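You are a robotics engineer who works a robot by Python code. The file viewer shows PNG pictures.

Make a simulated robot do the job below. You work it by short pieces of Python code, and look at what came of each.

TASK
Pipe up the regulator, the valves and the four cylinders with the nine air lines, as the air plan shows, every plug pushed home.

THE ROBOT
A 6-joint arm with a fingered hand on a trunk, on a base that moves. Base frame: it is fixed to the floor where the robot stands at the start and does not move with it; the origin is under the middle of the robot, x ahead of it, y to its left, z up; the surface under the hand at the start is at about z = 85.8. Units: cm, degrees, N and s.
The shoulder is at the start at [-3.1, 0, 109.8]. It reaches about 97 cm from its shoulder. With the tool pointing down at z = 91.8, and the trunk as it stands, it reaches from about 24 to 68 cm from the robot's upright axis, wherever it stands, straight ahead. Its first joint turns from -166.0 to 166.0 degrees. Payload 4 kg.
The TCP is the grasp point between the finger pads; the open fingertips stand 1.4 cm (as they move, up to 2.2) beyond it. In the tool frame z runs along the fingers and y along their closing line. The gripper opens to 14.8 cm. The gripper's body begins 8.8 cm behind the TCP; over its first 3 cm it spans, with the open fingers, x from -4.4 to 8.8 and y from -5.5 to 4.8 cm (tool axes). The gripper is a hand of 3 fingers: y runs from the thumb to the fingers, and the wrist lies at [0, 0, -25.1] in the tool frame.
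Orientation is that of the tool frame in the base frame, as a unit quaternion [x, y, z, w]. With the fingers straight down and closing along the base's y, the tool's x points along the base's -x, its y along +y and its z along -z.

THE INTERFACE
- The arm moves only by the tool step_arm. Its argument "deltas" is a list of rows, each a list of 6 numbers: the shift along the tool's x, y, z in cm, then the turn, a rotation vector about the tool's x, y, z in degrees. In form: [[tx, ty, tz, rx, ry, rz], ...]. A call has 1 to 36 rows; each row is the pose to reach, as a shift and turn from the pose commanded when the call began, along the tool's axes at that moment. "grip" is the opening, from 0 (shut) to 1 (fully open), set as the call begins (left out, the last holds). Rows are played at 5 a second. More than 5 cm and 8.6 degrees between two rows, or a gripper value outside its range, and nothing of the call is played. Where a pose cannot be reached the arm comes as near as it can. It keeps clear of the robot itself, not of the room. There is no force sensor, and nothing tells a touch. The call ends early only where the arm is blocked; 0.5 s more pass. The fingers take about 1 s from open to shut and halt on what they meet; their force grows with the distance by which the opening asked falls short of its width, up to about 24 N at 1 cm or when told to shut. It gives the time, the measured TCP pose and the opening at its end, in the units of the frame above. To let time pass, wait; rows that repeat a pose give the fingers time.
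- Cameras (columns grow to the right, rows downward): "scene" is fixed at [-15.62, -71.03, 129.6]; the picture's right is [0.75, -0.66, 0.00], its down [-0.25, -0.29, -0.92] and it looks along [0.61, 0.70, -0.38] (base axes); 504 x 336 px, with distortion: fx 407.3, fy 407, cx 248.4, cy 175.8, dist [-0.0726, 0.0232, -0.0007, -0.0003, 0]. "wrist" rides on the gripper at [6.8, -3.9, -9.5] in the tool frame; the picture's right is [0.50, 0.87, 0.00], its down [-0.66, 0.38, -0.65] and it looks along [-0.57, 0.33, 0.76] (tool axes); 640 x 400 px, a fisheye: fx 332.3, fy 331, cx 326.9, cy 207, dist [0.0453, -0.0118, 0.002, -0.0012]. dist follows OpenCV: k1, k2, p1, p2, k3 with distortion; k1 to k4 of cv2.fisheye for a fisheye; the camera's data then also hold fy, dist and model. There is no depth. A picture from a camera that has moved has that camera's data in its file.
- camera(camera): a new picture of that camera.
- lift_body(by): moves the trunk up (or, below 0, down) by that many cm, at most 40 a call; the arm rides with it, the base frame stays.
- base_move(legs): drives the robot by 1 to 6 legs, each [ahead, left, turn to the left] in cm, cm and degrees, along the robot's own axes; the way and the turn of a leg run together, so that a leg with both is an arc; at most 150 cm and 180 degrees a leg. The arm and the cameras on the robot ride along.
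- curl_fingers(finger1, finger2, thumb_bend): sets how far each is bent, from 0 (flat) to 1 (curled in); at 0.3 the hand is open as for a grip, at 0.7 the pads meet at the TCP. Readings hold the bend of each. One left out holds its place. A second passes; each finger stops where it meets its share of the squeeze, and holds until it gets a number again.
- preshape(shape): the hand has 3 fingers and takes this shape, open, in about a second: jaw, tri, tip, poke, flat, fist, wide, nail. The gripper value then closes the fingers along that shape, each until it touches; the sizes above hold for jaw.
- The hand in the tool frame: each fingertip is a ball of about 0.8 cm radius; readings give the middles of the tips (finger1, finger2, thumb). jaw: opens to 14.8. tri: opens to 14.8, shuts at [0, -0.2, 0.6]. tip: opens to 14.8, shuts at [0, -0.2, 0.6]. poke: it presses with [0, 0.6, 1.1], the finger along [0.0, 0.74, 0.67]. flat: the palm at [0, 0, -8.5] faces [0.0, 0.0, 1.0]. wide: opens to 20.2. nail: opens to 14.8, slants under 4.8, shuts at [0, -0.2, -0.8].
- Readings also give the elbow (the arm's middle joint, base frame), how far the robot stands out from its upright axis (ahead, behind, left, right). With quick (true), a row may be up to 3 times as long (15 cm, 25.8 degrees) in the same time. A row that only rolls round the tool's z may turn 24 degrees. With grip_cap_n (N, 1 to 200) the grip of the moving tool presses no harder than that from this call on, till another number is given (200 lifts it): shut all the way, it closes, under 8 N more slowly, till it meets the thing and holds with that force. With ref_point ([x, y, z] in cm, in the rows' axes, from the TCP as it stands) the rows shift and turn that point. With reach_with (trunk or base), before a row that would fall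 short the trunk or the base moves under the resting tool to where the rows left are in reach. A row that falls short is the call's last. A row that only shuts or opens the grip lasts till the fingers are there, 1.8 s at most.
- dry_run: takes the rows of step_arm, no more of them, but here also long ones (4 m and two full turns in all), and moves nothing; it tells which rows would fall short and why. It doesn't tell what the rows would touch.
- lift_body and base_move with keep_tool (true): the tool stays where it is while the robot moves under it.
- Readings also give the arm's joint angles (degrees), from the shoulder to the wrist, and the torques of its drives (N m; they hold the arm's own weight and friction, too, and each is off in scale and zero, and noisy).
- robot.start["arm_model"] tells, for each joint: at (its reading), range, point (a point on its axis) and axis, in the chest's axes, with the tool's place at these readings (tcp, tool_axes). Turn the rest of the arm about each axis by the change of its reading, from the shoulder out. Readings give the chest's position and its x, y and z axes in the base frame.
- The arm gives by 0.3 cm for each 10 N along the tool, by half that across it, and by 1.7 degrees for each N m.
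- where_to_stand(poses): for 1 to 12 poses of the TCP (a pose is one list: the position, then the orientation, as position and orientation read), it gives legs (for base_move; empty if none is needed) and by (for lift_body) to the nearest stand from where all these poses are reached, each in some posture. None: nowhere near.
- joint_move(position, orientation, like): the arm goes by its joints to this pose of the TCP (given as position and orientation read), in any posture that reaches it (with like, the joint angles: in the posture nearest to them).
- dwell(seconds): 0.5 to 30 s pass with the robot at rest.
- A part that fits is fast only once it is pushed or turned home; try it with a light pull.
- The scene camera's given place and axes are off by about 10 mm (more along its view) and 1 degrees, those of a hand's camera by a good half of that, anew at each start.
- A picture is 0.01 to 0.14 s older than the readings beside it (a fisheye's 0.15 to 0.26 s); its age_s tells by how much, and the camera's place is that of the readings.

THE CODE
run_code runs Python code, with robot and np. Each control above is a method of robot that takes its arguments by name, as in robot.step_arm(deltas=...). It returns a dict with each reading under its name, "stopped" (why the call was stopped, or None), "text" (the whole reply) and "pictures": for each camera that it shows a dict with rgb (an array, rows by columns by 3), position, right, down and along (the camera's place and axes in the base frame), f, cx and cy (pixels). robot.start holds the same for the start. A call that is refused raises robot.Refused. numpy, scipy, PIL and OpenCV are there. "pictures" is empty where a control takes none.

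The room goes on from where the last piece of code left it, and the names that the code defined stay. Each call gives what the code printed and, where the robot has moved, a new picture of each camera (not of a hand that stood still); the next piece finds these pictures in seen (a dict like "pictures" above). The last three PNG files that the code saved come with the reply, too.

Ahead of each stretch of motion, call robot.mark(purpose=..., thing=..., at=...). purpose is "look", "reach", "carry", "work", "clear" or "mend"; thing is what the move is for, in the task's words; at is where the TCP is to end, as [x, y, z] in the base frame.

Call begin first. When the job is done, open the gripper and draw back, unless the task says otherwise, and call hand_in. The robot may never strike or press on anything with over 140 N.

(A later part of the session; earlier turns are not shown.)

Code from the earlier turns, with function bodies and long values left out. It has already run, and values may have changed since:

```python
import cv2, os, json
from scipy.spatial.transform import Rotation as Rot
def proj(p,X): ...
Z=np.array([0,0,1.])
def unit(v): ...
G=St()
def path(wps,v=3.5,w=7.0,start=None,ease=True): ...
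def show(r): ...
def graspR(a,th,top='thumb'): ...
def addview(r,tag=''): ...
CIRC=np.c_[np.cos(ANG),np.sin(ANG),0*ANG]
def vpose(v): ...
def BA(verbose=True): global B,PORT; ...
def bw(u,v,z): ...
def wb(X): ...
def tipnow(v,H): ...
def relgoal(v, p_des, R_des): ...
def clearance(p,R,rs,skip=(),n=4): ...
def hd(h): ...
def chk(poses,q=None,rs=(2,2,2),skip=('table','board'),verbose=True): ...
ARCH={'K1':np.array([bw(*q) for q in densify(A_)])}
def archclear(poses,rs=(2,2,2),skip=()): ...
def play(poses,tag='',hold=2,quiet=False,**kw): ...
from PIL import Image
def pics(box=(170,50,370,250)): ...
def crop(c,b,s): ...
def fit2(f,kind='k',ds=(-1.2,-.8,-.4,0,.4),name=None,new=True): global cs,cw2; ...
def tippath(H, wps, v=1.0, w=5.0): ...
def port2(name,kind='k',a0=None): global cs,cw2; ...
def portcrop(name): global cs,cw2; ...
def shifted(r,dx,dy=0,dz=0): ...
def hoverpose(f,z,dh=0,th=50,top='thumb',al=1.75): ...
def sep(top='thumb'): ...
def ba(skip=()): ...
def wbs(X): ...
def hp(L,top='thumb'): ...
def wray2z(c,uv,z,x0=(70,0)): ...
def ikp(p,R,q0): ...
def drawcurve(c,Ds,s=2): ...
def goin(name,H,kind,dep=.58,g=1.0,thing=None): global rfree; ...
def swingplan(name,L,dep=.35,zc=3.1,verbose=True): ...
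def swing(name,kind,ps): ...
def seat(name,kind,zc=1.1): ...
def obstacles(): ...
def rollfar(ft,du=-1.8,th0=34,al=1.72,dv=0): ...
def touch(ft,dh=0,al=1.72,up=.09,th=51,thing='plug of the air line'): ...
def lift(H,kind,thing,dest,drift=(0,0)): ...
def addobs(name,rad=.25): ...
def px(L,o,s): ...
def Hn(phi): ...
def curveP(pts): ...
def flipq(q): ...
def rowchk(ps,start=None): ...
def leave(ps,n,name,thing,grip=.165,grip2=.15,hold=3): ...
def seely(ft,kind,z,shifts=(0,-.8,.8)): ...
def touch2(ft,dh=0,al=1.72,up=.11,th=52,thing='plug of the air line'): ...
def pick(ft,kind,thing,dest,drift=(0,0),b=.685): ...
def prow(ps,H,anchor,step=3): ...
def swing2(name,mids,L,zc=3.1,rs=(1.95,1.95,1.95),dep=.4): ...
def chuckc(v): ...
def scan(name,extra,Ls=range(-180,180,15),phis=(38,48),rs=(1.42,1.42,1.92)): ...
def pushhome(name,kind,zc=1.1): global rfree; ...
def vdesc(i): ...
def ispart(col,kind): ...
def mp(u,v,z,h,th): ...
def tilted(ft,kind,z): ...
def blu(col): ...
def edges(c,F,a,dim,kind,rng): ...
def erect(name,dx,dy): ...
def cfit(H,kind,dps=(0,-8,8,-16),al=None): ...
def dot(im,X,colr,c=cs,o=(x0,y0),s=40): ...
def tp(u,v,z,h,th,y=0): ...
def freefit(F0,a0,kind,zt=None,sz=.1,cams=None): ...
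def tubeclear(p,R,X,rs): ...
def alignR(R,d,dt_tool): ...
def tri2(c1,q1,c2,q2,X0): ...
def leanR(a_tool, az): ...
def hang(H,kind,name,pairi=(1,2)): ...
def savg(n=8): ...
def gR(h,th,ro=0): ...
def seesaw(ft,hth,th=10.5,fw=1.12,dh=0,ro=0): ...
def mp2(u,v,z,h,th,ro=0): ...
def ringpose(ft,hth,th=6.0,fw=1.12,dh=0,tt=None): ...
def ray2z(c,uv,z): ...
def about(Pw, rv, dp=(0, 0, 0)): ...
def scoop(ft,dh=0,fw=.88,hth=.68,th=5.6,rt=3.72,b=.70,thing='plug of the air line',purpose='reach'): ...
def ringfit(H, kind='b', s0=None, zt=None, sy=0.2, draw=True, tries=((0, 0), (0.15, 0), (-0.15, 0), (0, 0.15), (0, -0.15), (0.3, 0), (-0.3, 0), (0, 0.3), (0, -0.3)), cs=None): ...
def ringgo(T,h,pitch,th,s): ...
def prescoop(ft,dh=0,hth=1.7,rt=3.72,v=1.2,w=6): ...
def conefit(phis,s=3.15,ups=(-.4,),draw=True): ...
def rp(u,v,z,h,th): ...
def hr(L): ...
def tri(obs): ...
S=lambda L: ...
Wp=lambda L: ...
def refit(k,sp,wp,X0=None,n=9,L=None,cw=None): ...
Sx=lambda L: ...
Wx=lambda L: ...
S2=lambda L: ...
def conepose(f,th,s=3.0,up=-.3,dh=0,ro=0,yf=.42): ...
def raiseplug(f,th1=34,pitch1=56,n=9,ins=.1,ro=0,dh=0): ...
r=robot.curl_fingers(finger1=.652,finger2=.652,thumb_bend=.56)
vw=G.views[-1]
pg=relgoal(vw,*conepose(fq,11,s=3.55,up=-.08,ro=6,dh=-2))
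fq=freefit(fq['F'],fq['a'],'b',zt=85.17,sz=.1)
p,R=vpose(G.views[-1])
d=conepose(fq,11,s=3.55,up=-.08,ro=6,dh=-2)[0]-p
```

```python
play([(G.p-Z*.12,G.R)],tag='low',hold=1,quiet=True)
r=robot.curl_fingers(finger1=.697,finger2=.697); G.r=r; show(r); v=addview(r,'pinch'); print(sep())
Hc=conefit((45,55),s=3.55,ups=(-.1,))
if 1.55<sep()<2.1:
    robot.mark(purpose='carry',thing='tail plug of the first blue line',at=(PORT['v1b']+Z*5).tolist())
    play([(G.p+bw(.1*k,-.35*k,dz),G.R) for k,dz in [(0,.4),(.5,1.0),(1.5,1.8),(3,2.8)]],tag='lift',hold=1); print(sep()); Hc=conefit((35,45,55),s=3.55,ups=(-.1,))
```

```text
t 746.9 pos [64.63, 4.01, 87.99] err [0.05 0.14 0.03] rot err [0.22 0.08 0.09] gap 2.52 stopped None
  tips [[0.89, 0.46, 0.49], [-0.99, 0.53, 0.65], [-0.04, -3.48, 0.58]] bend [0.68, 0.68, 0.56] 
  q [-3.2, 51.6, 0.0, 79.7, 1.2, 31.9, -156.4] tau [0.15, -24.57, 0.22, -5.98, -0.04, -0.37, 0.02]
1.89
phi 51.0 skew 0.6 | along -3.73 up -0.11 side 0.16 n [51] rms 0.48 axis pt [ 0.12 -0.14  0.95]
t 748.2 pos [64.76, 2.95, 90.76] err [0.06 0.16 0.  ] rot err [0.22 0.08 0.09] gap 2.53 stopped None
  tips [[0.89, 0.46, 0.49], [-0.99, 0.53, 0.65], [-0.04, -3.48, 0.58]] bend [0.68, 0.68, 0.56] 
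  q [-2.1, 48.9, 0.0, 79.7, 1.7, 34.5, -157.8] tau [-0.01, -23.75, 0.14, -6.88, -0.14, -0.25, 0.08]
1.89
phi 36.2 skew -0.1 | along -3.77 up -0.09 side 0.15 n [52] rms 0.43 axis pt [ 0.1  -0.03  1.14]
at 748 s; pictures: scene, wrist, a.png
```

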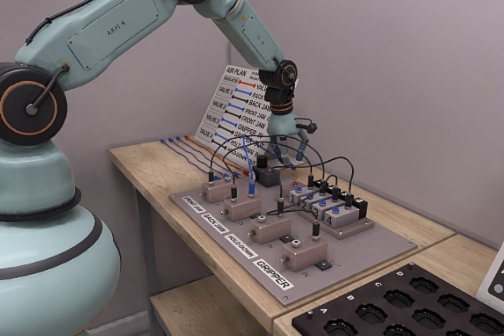

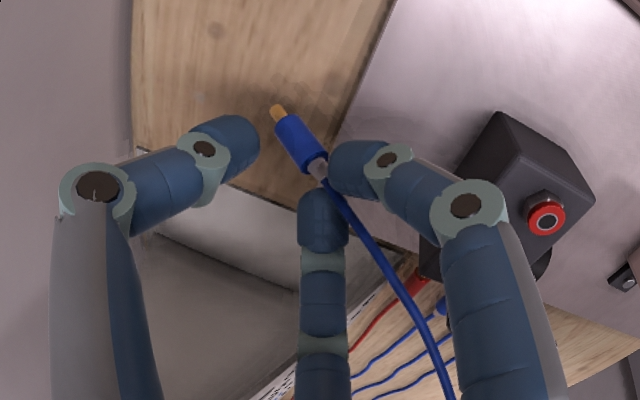

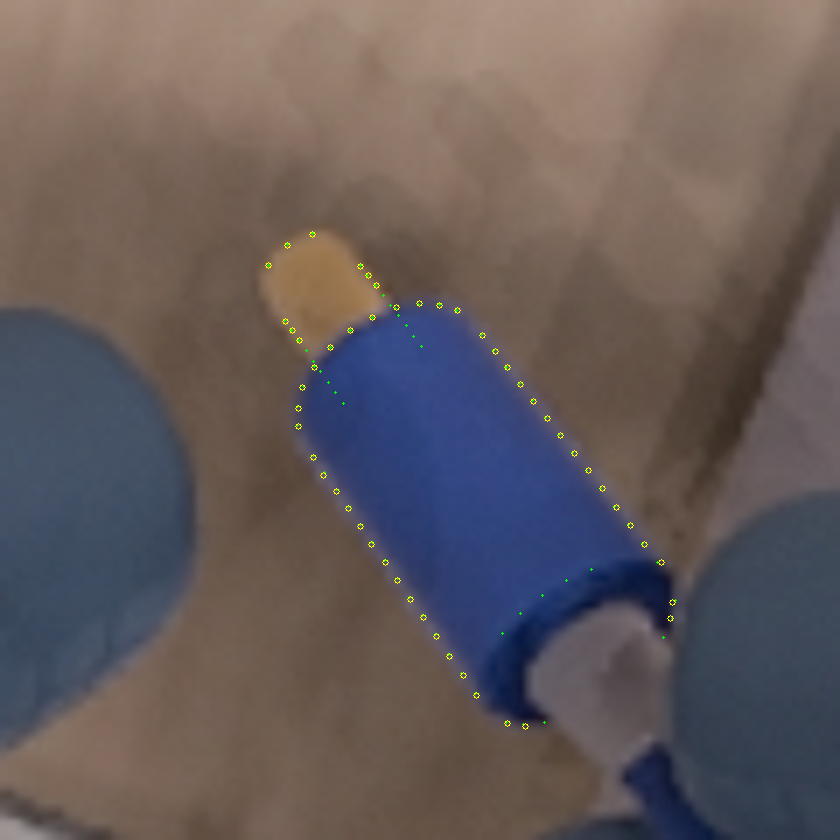

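```python
r=robot.curl_fingers(thumb_bend=.672); G.r=r; show(r); v=addview(r,'thumb'); print(sep()); Hc=conefit((25,35),s=3.7,ups=(-.1,))
PN=np.array([0,.5,.6])
def rp(u,v,z,h,th):
    R=graspR(hd(h),th); return bw(u,v,z)-R.apply(PN),R
W=[(62.6,12.6,95,-14,10),(62,11,101,-30,8),(59.5,5,107,-80,0),(55,-3,108.3,-135,-18),(52.2,-6.4,102,-160,-32)]
ps=path(hr(W),v=1.8,w=6.5); rowchk(ps); Q=chk(ps,rs=(1,1,1.2)); print(archclear(ps,rs=(1,1,1),skip=('B1',))[:3]); B1_=ARCH.pop('B1'); prow(ps,Hc,'BJout',4)
```

```text
t 749.1 pos [64.76, 2.96, 90.75] err [ 0.06  0.17 -0.01] rot err [0.22 0.08 0.09] gap 0.63 stopped None
  tips [[0.89, 0.46, 0.49], [-0.99, 0.53, 0.65], [0.03, -1.47, 0.56]] bend [0.68, 0.68, 0.67] 
  q [-2.1, 49.0, 0.0, 79.7, 1.7, 34.5, -157.8] tau [0.07, -24.24, -0.05, -6.47, -0.05, -0.26, 0.0]
1.89
phi 36.8 skew -0.2 | along -3.91 up 0.09 side 0.07 n [36] rms 0.27 axis pt [0.02 0.03 1.35]
max row 1.8 cm 6.5 deg
rows 29 end q [ 26.  19.   0. 122.  68.  21. -97.] min margin [138.  70.  99.  25.  96.  48.  17.] min q6 21 max step 14 err 0.02 clear ((1.46, 'f2.0', 'sign'), 0)
[(0.7, 'th.1', 'K3', 28), (4.7, 'th.1', 'K4', 28), (4.9, 'f2.2', 'K2', 28)]
0 tip [66.6 13.  87.6] head -8 pitch -42 | anchor dist 25.1 az 33 plug (16.9, 'K1') (5.7, 'palm', 'K2')
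4 tip [65.7 10.6 94.4] head -21 pitch -44 | anchor dist 23.8 az 31 plug (12.3, 'K1') (5.5, 'f1.0', 'K2')
8 tip [63.9  7.2 99.6] head -43 pitch -47 | anchor dist 23.1 az 27 plug (9.4, 'K2') (6.1, 'f1.1', 'K2')
12 tip [ 61.2   3.4 102.4] head -69 pitch -52 | anchor dist 22.1 az 20 plug (6.1, 'K2') (6.4, 'f1.2', 'K2')
16 tip [ 58.4   0.3 103.2] head -92 pitch -58 | anchor dist 20.6 az 11 plug (3.0, 'K2') (5.5, 'th.2', 'K2')
20 tip [ 55.6  -2.6 103.5] head -115 pitch -66 | anchor dist 19.2 az -3 plug (3.1, 'K2') (5.8, 'f1.2', 'K2')
24 tip [ 53.2  -4.9 102.3] head -140 pitch -76 | anchor dist 17.5 az -19 plug (4.8, 'K2') (6.3, 'f1.2', 'K2')
28 tip [51.9 -6.5 96.9] head -158 pitch -85 | anchor dist 13.5 az -32 plug (2.8, 'K4') (0.7, 'th.1', 'K3')
at 749 s; pictures: scene, wrist, a.png
```

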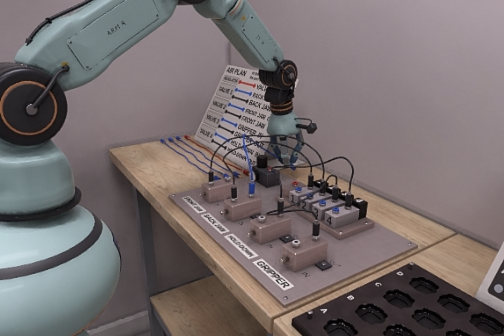

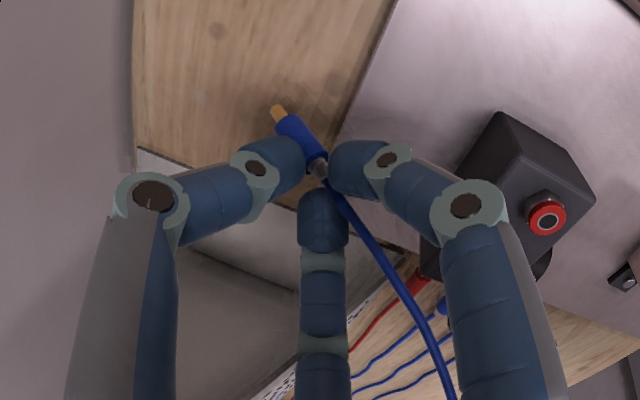

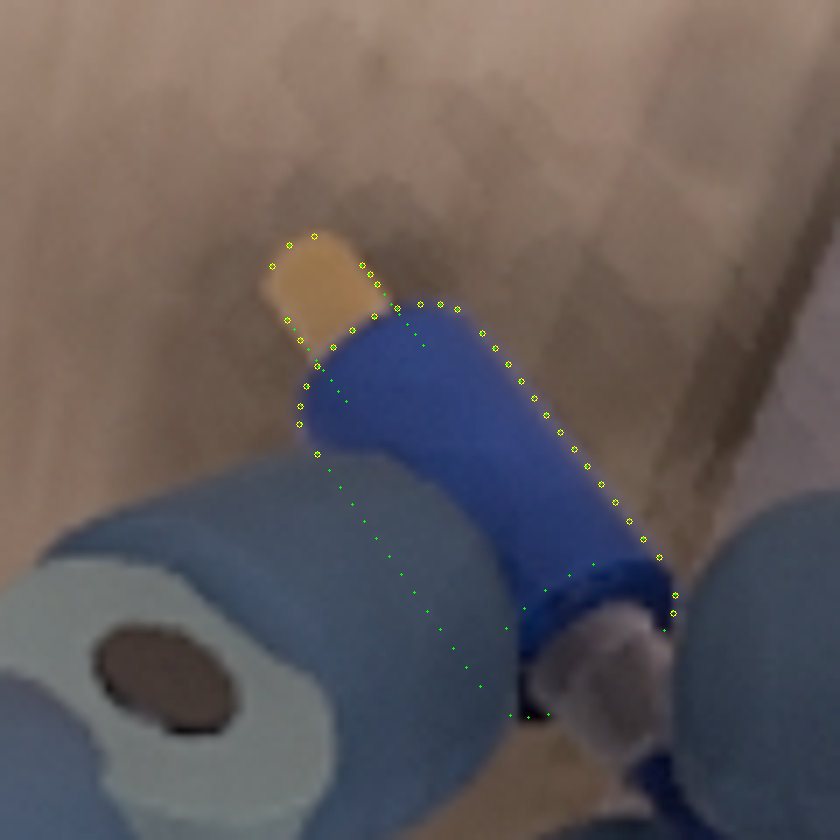

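```python
W[-1]=(52.3,-6.3,101.6,-160,-39); ps=path(hr(W),v=1.8,w=6.5); rowchk(ps); Q=chk(ps,rs=(1,1,1.2))
play(ps,tag='carry',hold=3); print(sep()); Hc=conefit((30,40,50),s=3.75,ups=(0,)); pics()
```

```text
max row 1.8 cm 6.3 deg
rows 30 end q [  27.   20.    0.  126.   96.   25. -127.] min margin [137.  70.  99.  21.  68.  48.  17.] min q6 24 max step 20 err 0.02 clear ((1.46, 'f2.0', 'sign'), 0)
t 755.8 pos [49.9, -14.89, 101.61] err [ 0.12  0.14 -0.14] rot err [0.14 0.29 0.03] gap 0.59 stopped None
  tips [[0.89, 0.46, 0.49], [-0.99, 0.53, 0.65], [0.03, -1.47, 0.56]] bend [0.68, 0.68, 0.67] 
  q [27.1, 20.3, 0.0, 125.8, 96.3, 24.3, -126.6] tau [0.87, -14.99, -0.03, -5.22, 0.11, 0.4, 0.06]
1.89
phi 41.1 skew -6.3 | along -3.87 up 0.17 side 0.05 n [36] rms 0.46 axis pt [-0.09  0.05  1.34]
at 756 s; pictures: scene, wrist, a.png, w.png, s.png
```

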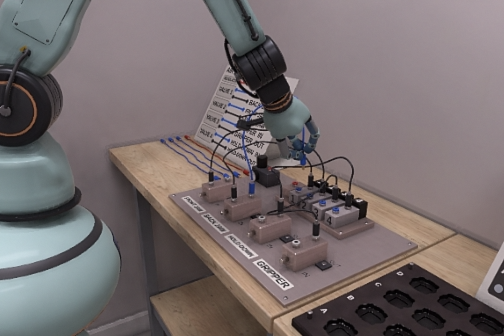

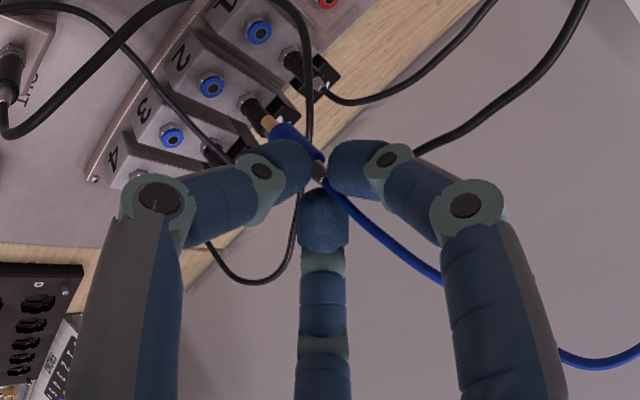

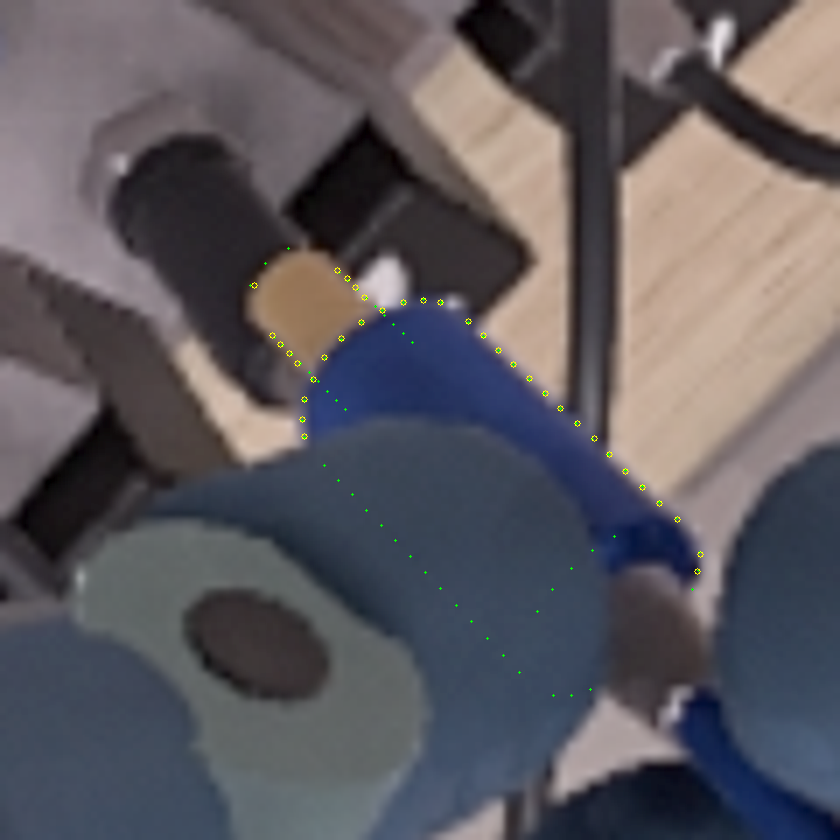

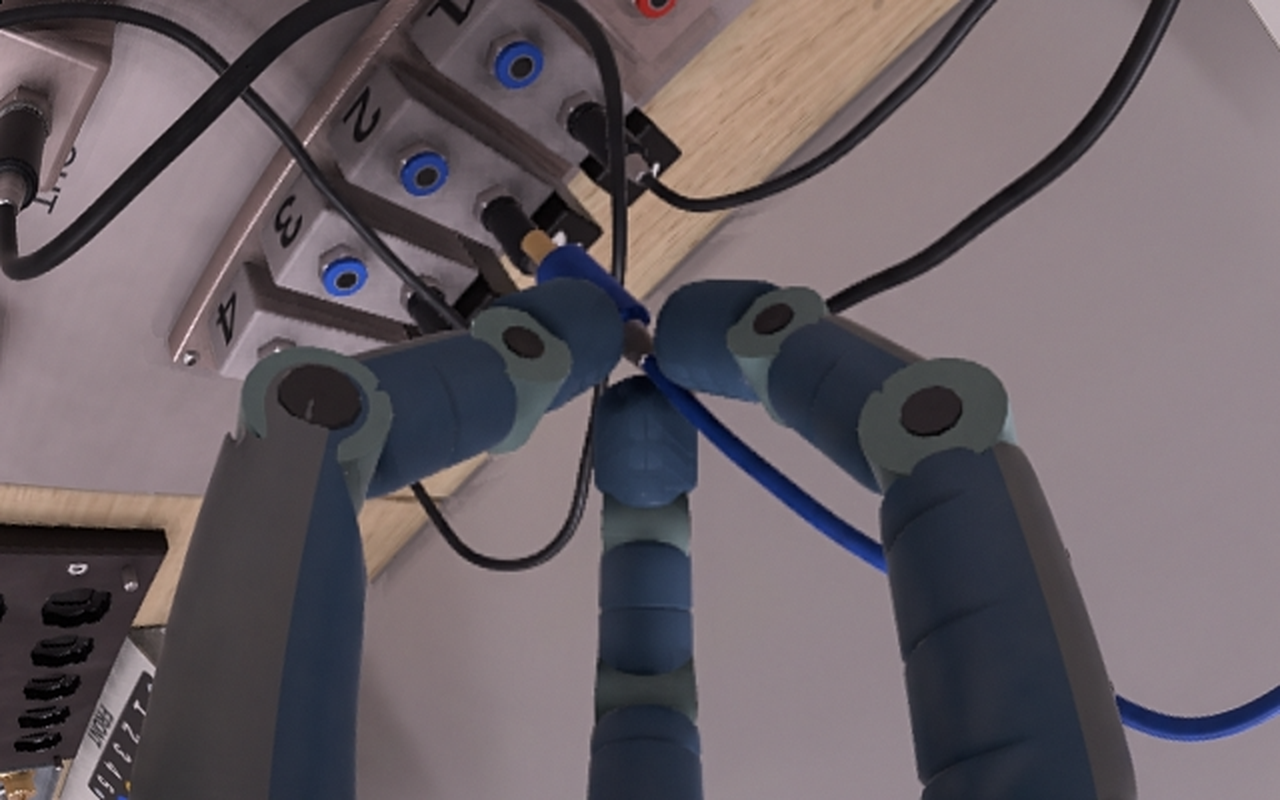

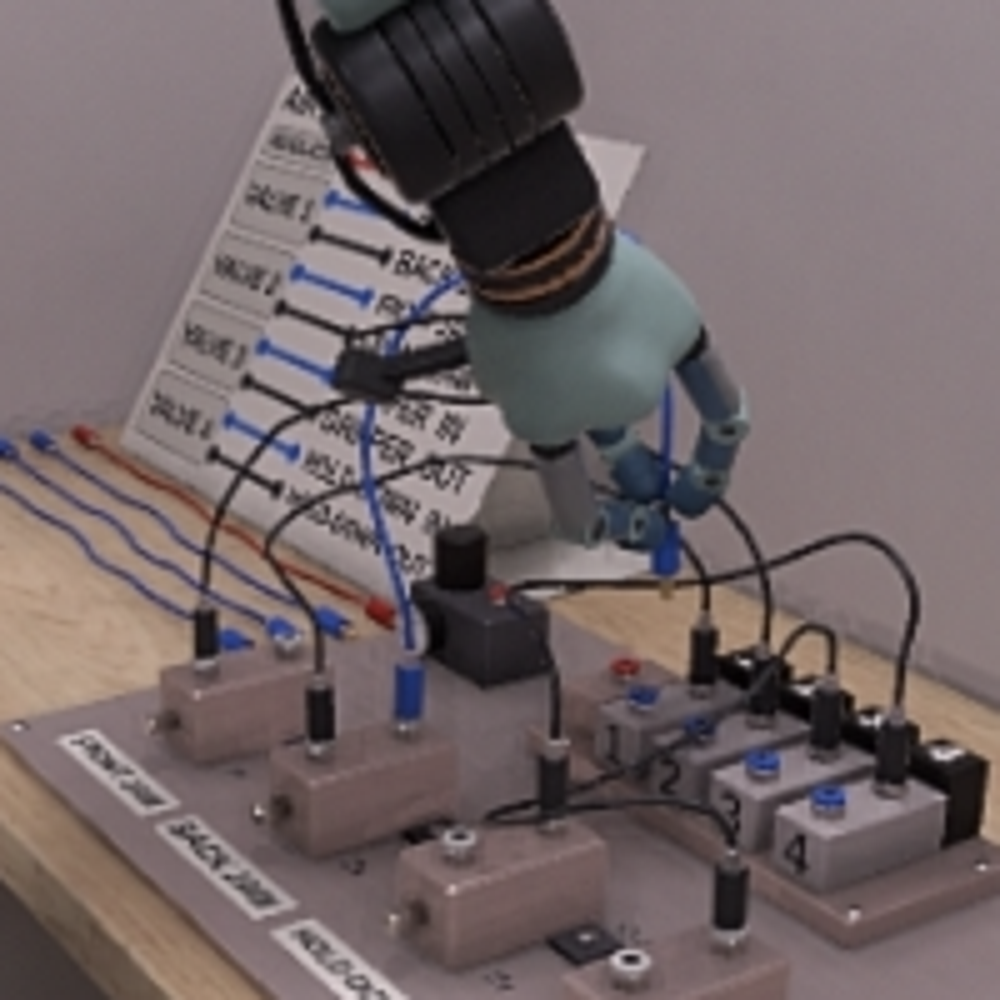

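```python
t=ba(); Image.fromarray(t).save('c.png')
H=hang(Hc,'b','v1b',pairi=(0,1)); print('wrist only',wb(tipnow(G.views[-1],Hc)[0]-PORT['v1b']),wb(tipnow(G.views[-1],Hc)[1]))
cs=savg(16); ims=[]
for k in ('v1b','v3b','v4b','vb'):
    u=proj(cs,PORT[k]); o=np.round(u).astype(int)-8; im=np.ascontiguousarray(crop(cs,(o[0],o[1],o[0]+16,o[1]+16),24))
    for j in range(0,36,3):
        for rr in (.3,.68):
            x=(proj(cs,PORT[k]+CIRC[j]*rr)-o+.5)*24; cv2.circle(im,(int(x[0]),int(x[1])),2,(0,255,0),-1)
    ims.append(im)
Image.fromarray(np.hstack(ims)).save('b.png')
```

```text
tip-port [-0.86 -2.48  5.67] axis [ 0.03 -0.12 -0.99] [36, 29] 0.34 along 3.77 tool [-0.13 -0.63  0.77]
wrist only [-0.82 -2.49  5.58] [-0.   -0.11 -0.99]
at 756 s; pictures: c.png, a.png, b.png
```

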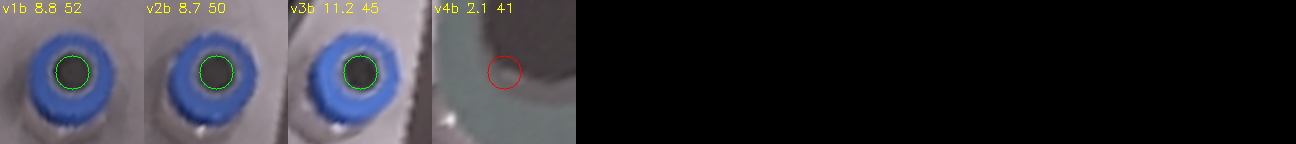

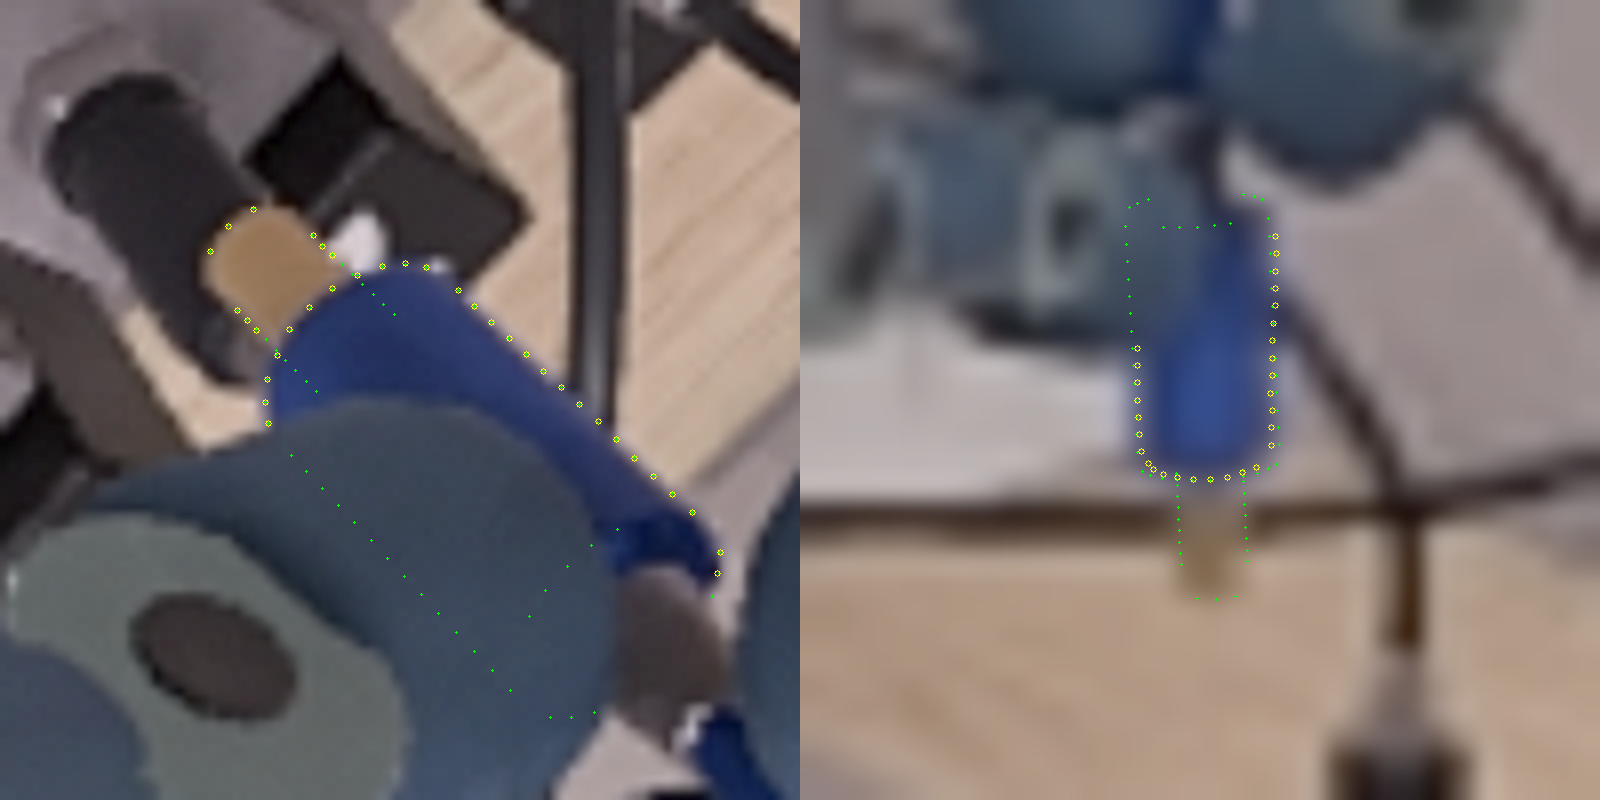

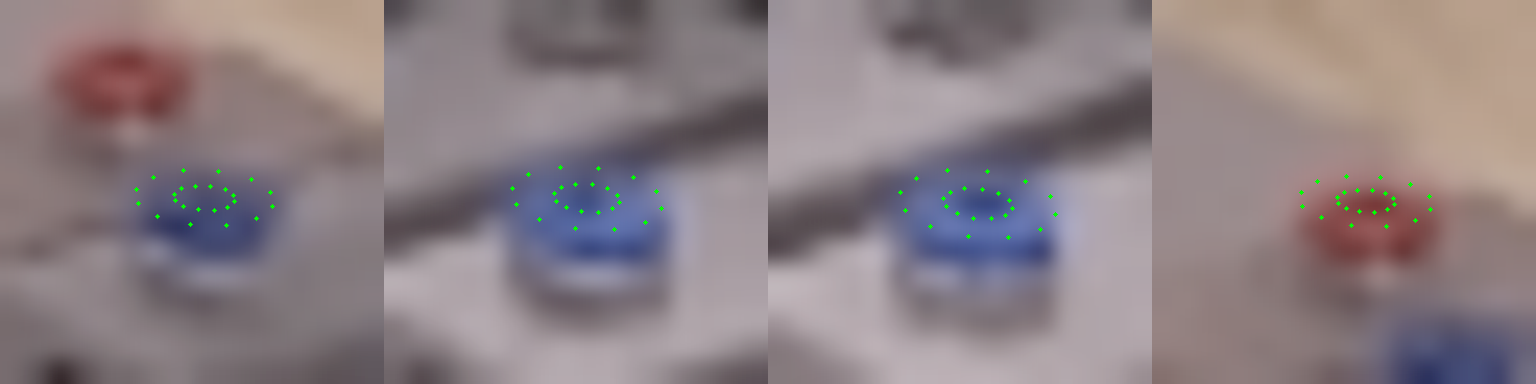

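```python
def tiltR(H,gain=1.0):
    # least turn of the hand that stands the plug upright
    p,R=vpose(G.views[-1]); a=R.apply(H['a']); w=np.cross(a,-Z); return Rot.from_rotvec(unit(w)*np.arcsin(np.linalg.norm(w))*gain)*R
def tipat(H,X,R): return relgoal(G.views[-1],np.asarray(X)-R.apply(H['F']+H['a']*1.2),R)
R1=tiltR(H); P=PORT['v1b']
ps=path([tipat(H,P+bw(-.7,-2.0,2.6),R1),tipat(H,P+bw(-.3,-.9,1.4),R1),tipat(H,P+Z*1.2,R1)],v=.9,w=4); chk(ps,rs=(1,1,1.4)); print(archclear(ps,rs=(1,1,1.4))[:3])
play(ps,tag='hover',hold=3); t=ba(); H=hang(H,'b','v1b',pairi=(0,1)); pics(); print(sep())
```

```text
rows 8 end q [  27.   28.    0.  123.  101.   30. -129.] min margin [134.  90.  99.  21.  63.  84.  43.] min q6 25 max step 2 err 0.02 clear ((3.38, 'f2.2', 'P_v1k'), 7)
[(-1.1, 'th.1', 'K3', 1), (-0.2, 'f2.2', 'K4', 7), (1.9, 'f2.1', 'K2', 7)]
t 758.1 pos [51.06, -13.31, 97.35] err [-0.04  0.05  0.06] rot err [-0.22  0.13  0.03] gap 0.59 stopped None
  tips [[0.89, 0.46, 0.49], [-0.99, 0.53, 0.65], [0.03, -1.47, 0.56]] bend [0.68, 0.68, 0.67] 
  q [26.8, 28.2, 0.0, 123.2, 101.2, 29.5, -128.9] tau [0.82, -16.88, -0.02, -4.31, 0.15, 0.49, 0.03]
tip-port [-0.12 -0.19  1.3 ] axis [-0.01 -0.03 -1.  ] [33, 32] 0.38 along 3.75 tool [-0.14 -0.64  0.75]
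1.89
at 758 s; pictures: scene, wrist, a.png, w.png, s.png
```

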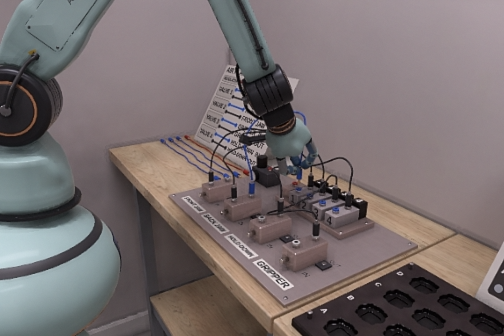

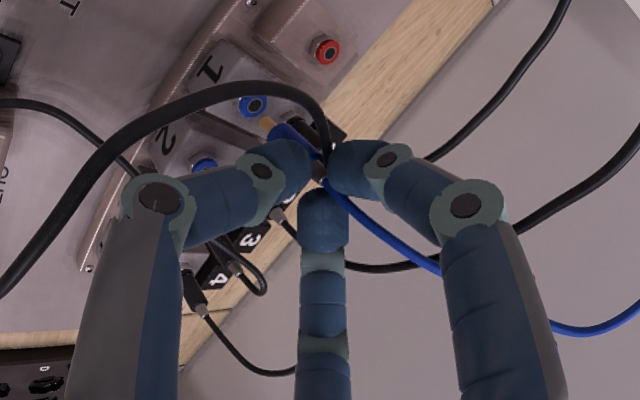

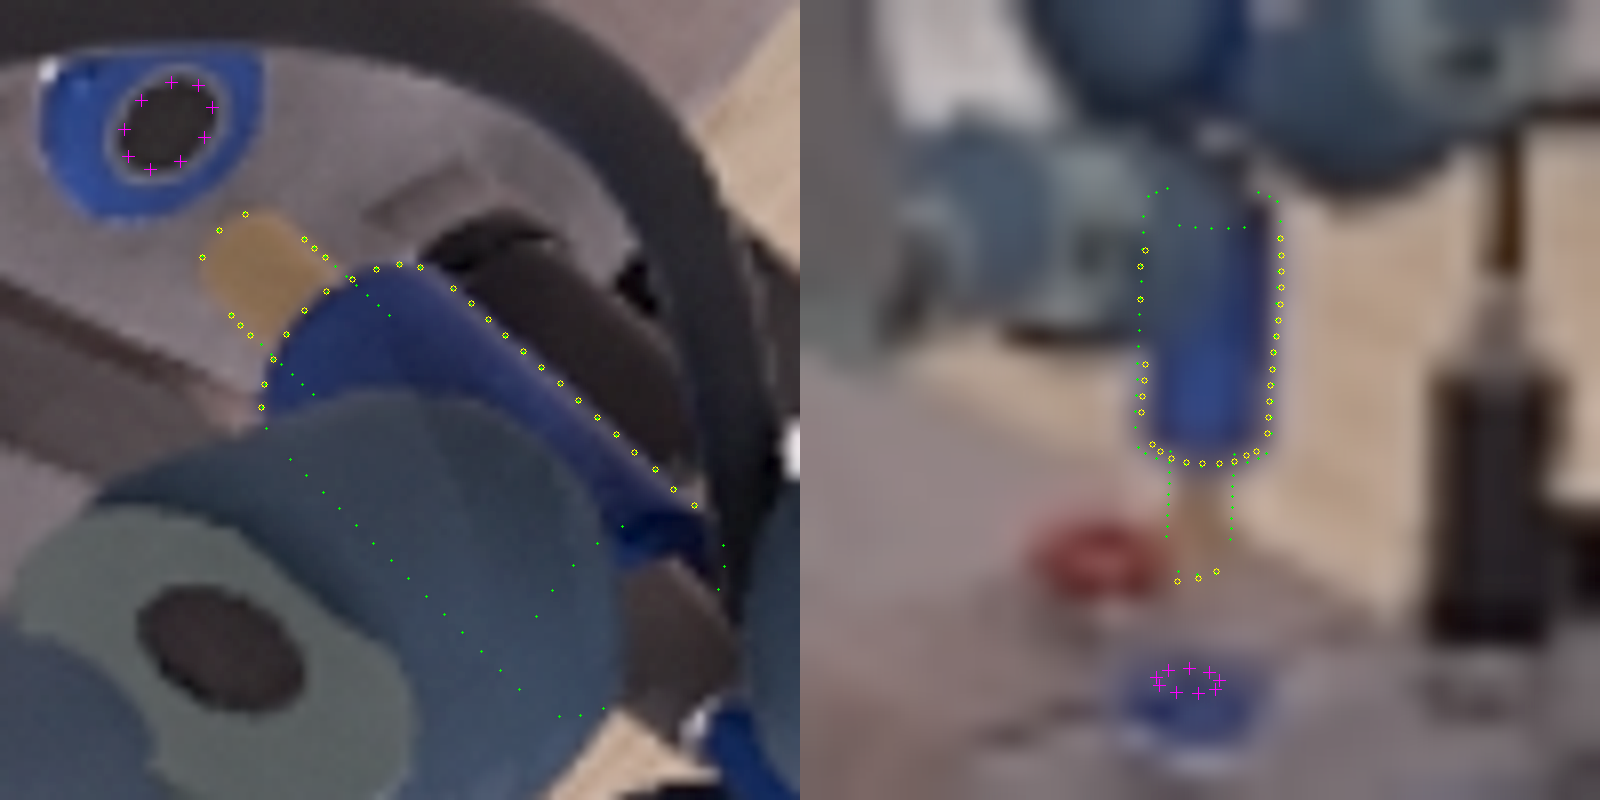

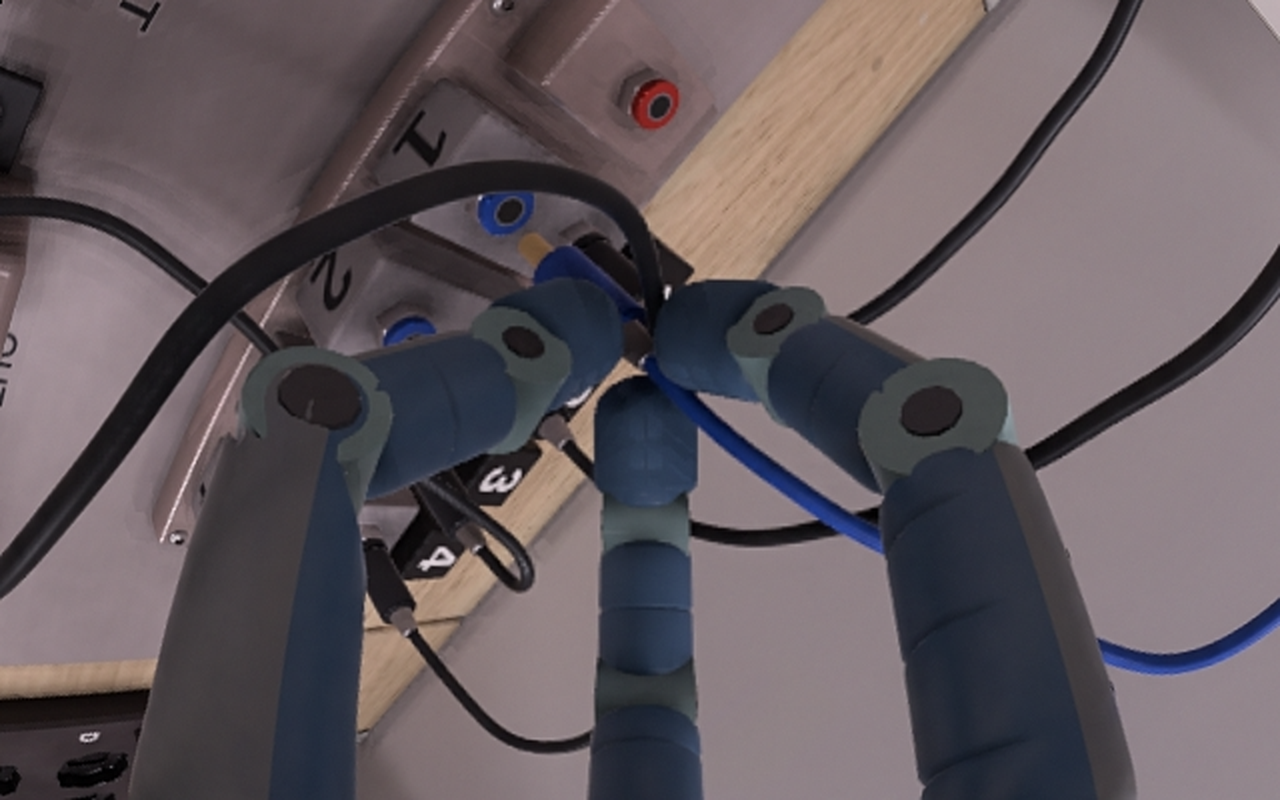

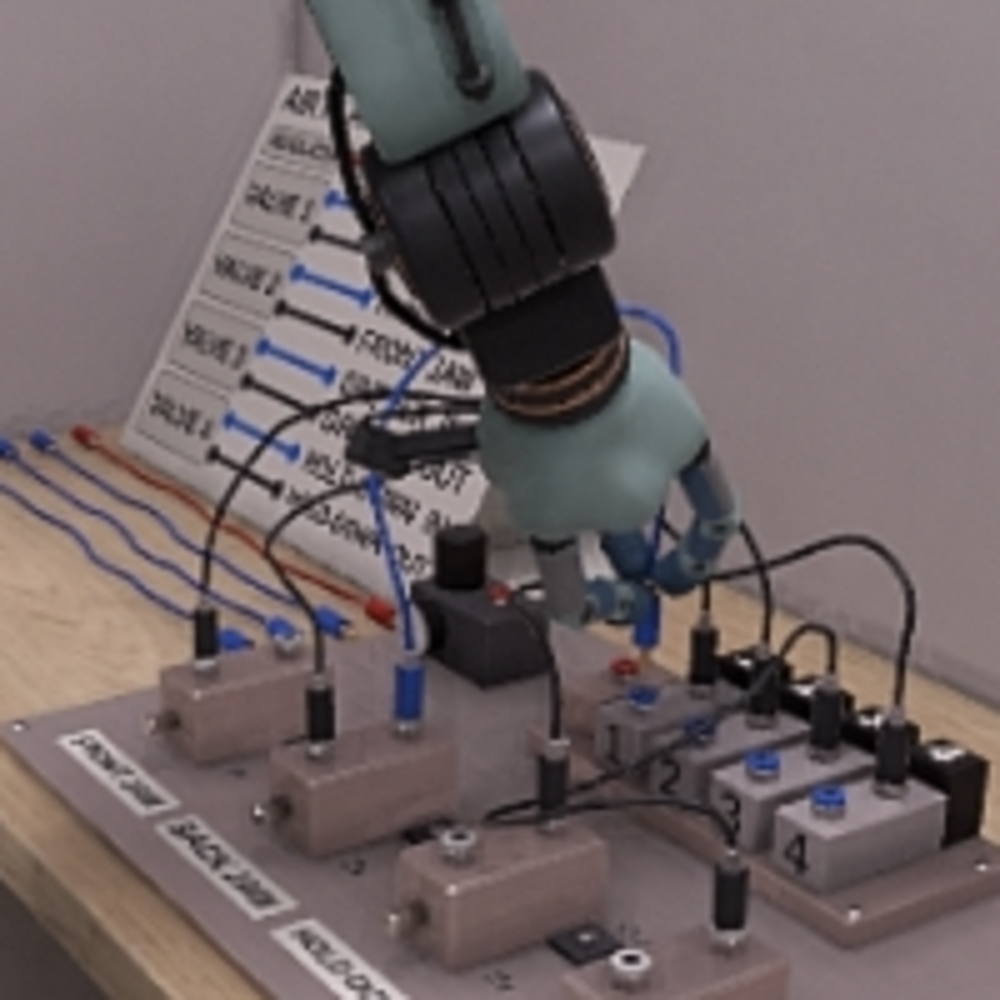

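```python
R1=tiltR(H); pg=tipat(H,P+Z*.3,R1)
play([((G.p+pg[0])/2+(pg[0]-G.p)*[.5,.5,0],pg[1]),pg],tag='servo',hold=3); t=ba(); H=hang(H,'b','v1b',pairi=(0,1))
```

```text
t 759.2 pos [50.99, -13.27, 96.45] err [-0.18  0.06  0.17] rot err [0.09 0.24 0.02] gap 0.59 stopped None
  tips [[0.89, 0.46, 0.49], [-0.99, 0.53, 0.65], [0.03, -1.47, 0.56]] bend [0.68, 0.68, 0.67] 
  q [27.6, 30.3, 0.0, 123.2, 103.8, 32.2, -131.8] tau [0.53, -18.09, -0.24, -4.3, 0.13, 0.54, 0.11]
tip-port [-0.1  -0.    0.33] axis [-0.01 -0.   -1.  ] [33, 37] 0.40 along 3.76 tool [-0.15 -0.65  0.74]
at 759 s; pictures: scene, wrist, a.png
```

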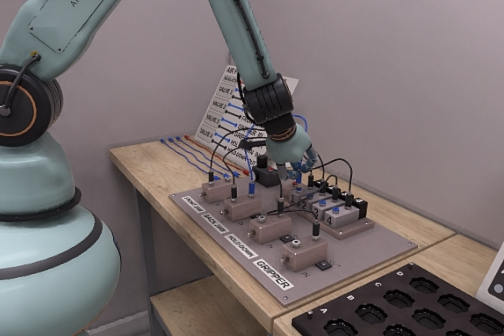

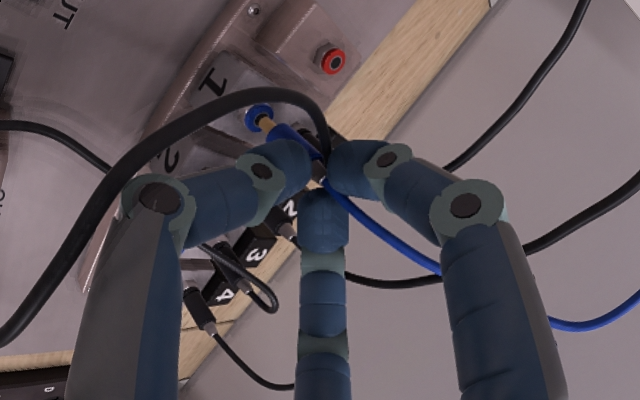

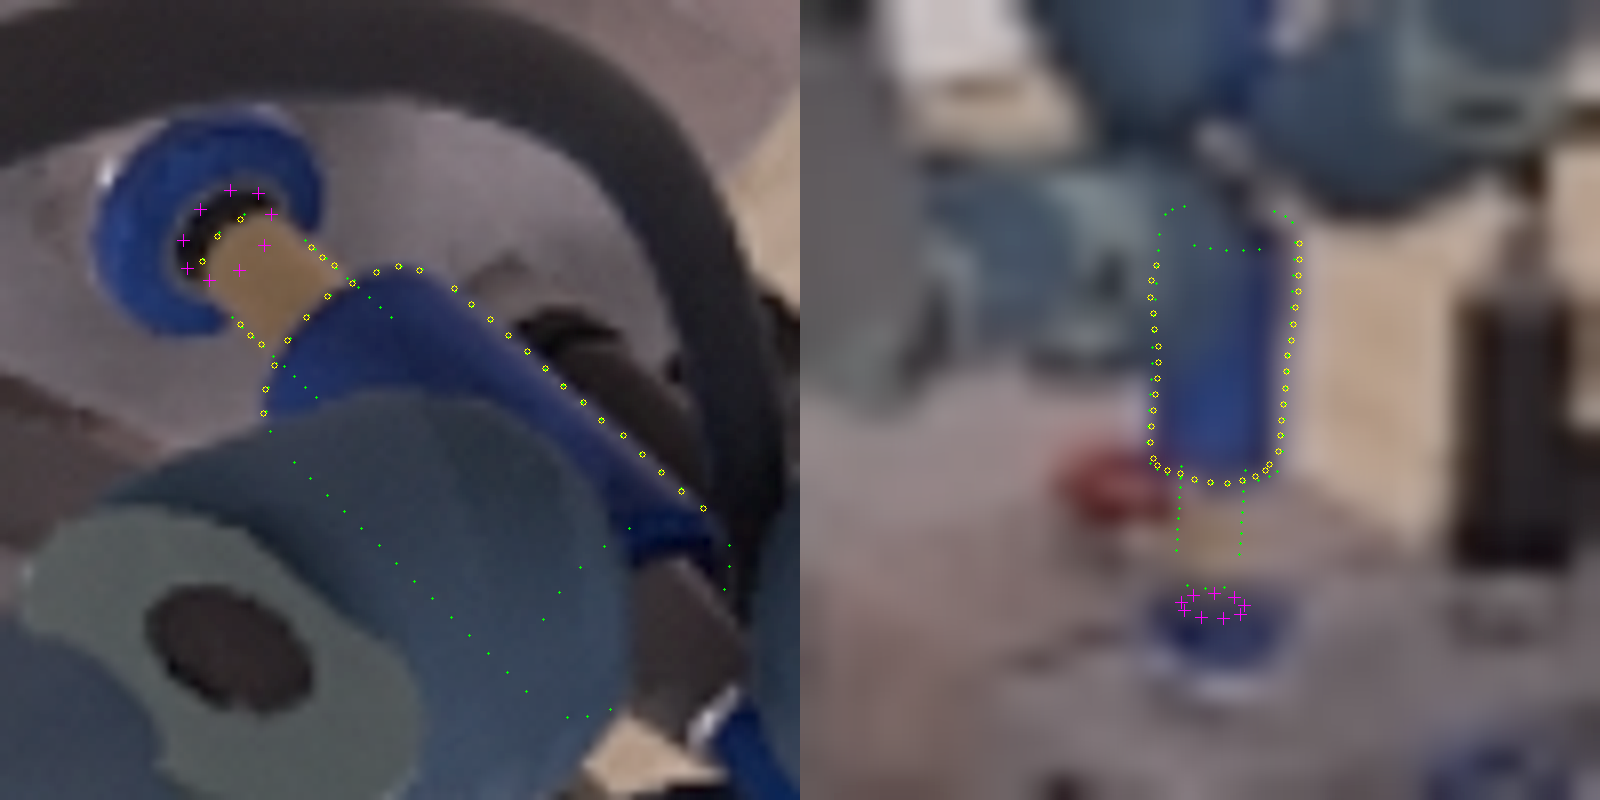

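```python
f=goin('v1b',H,'b',dep=.8,g=1.2); H2=hang(H,'b','v1b',pairi=(0,1))
```

```text
t 761.3 pos [51.26, -13.27, 95.21] err [-0.03  0.08  0.06] rot err [0.1  0.09 0.  ] gap 0.63 stopped None
  tips [[0.95, 0.58, 0.63], [-0.97, 0.58, 0.59], [0.03, -1.47, 0.56]] bend [0.68, 0.68, 0.67] 
  q [27.5, 32.0, 0.0, 122.8, 105.9, 32.5, -134.2] tau [0.95, -16.83, -0.08, -3.24, 0.02, 0.15, 0.06]
[1.04 0.49 1.76] 1.92
gap 1.22 axis [ 0.18 -0.02 -0.98] tilt 10.5 at port [ 0.02 -0.05] [22] rms 0.56 sd [0.13 0.04 0.15 0.02 0.08] | tool F [-0.19 -1.64  2.62] [-0.22 -0.5   0.84]
tip-port [ 0.12 -0.08 -0.32] axis [ 0.01 -0.   -1.  ] [20, 27] 0.42 along 3.29 tool [-0.15 -0.63  0.76]
at 761 s; pictures: scene, wrist, b.png, a.png
```

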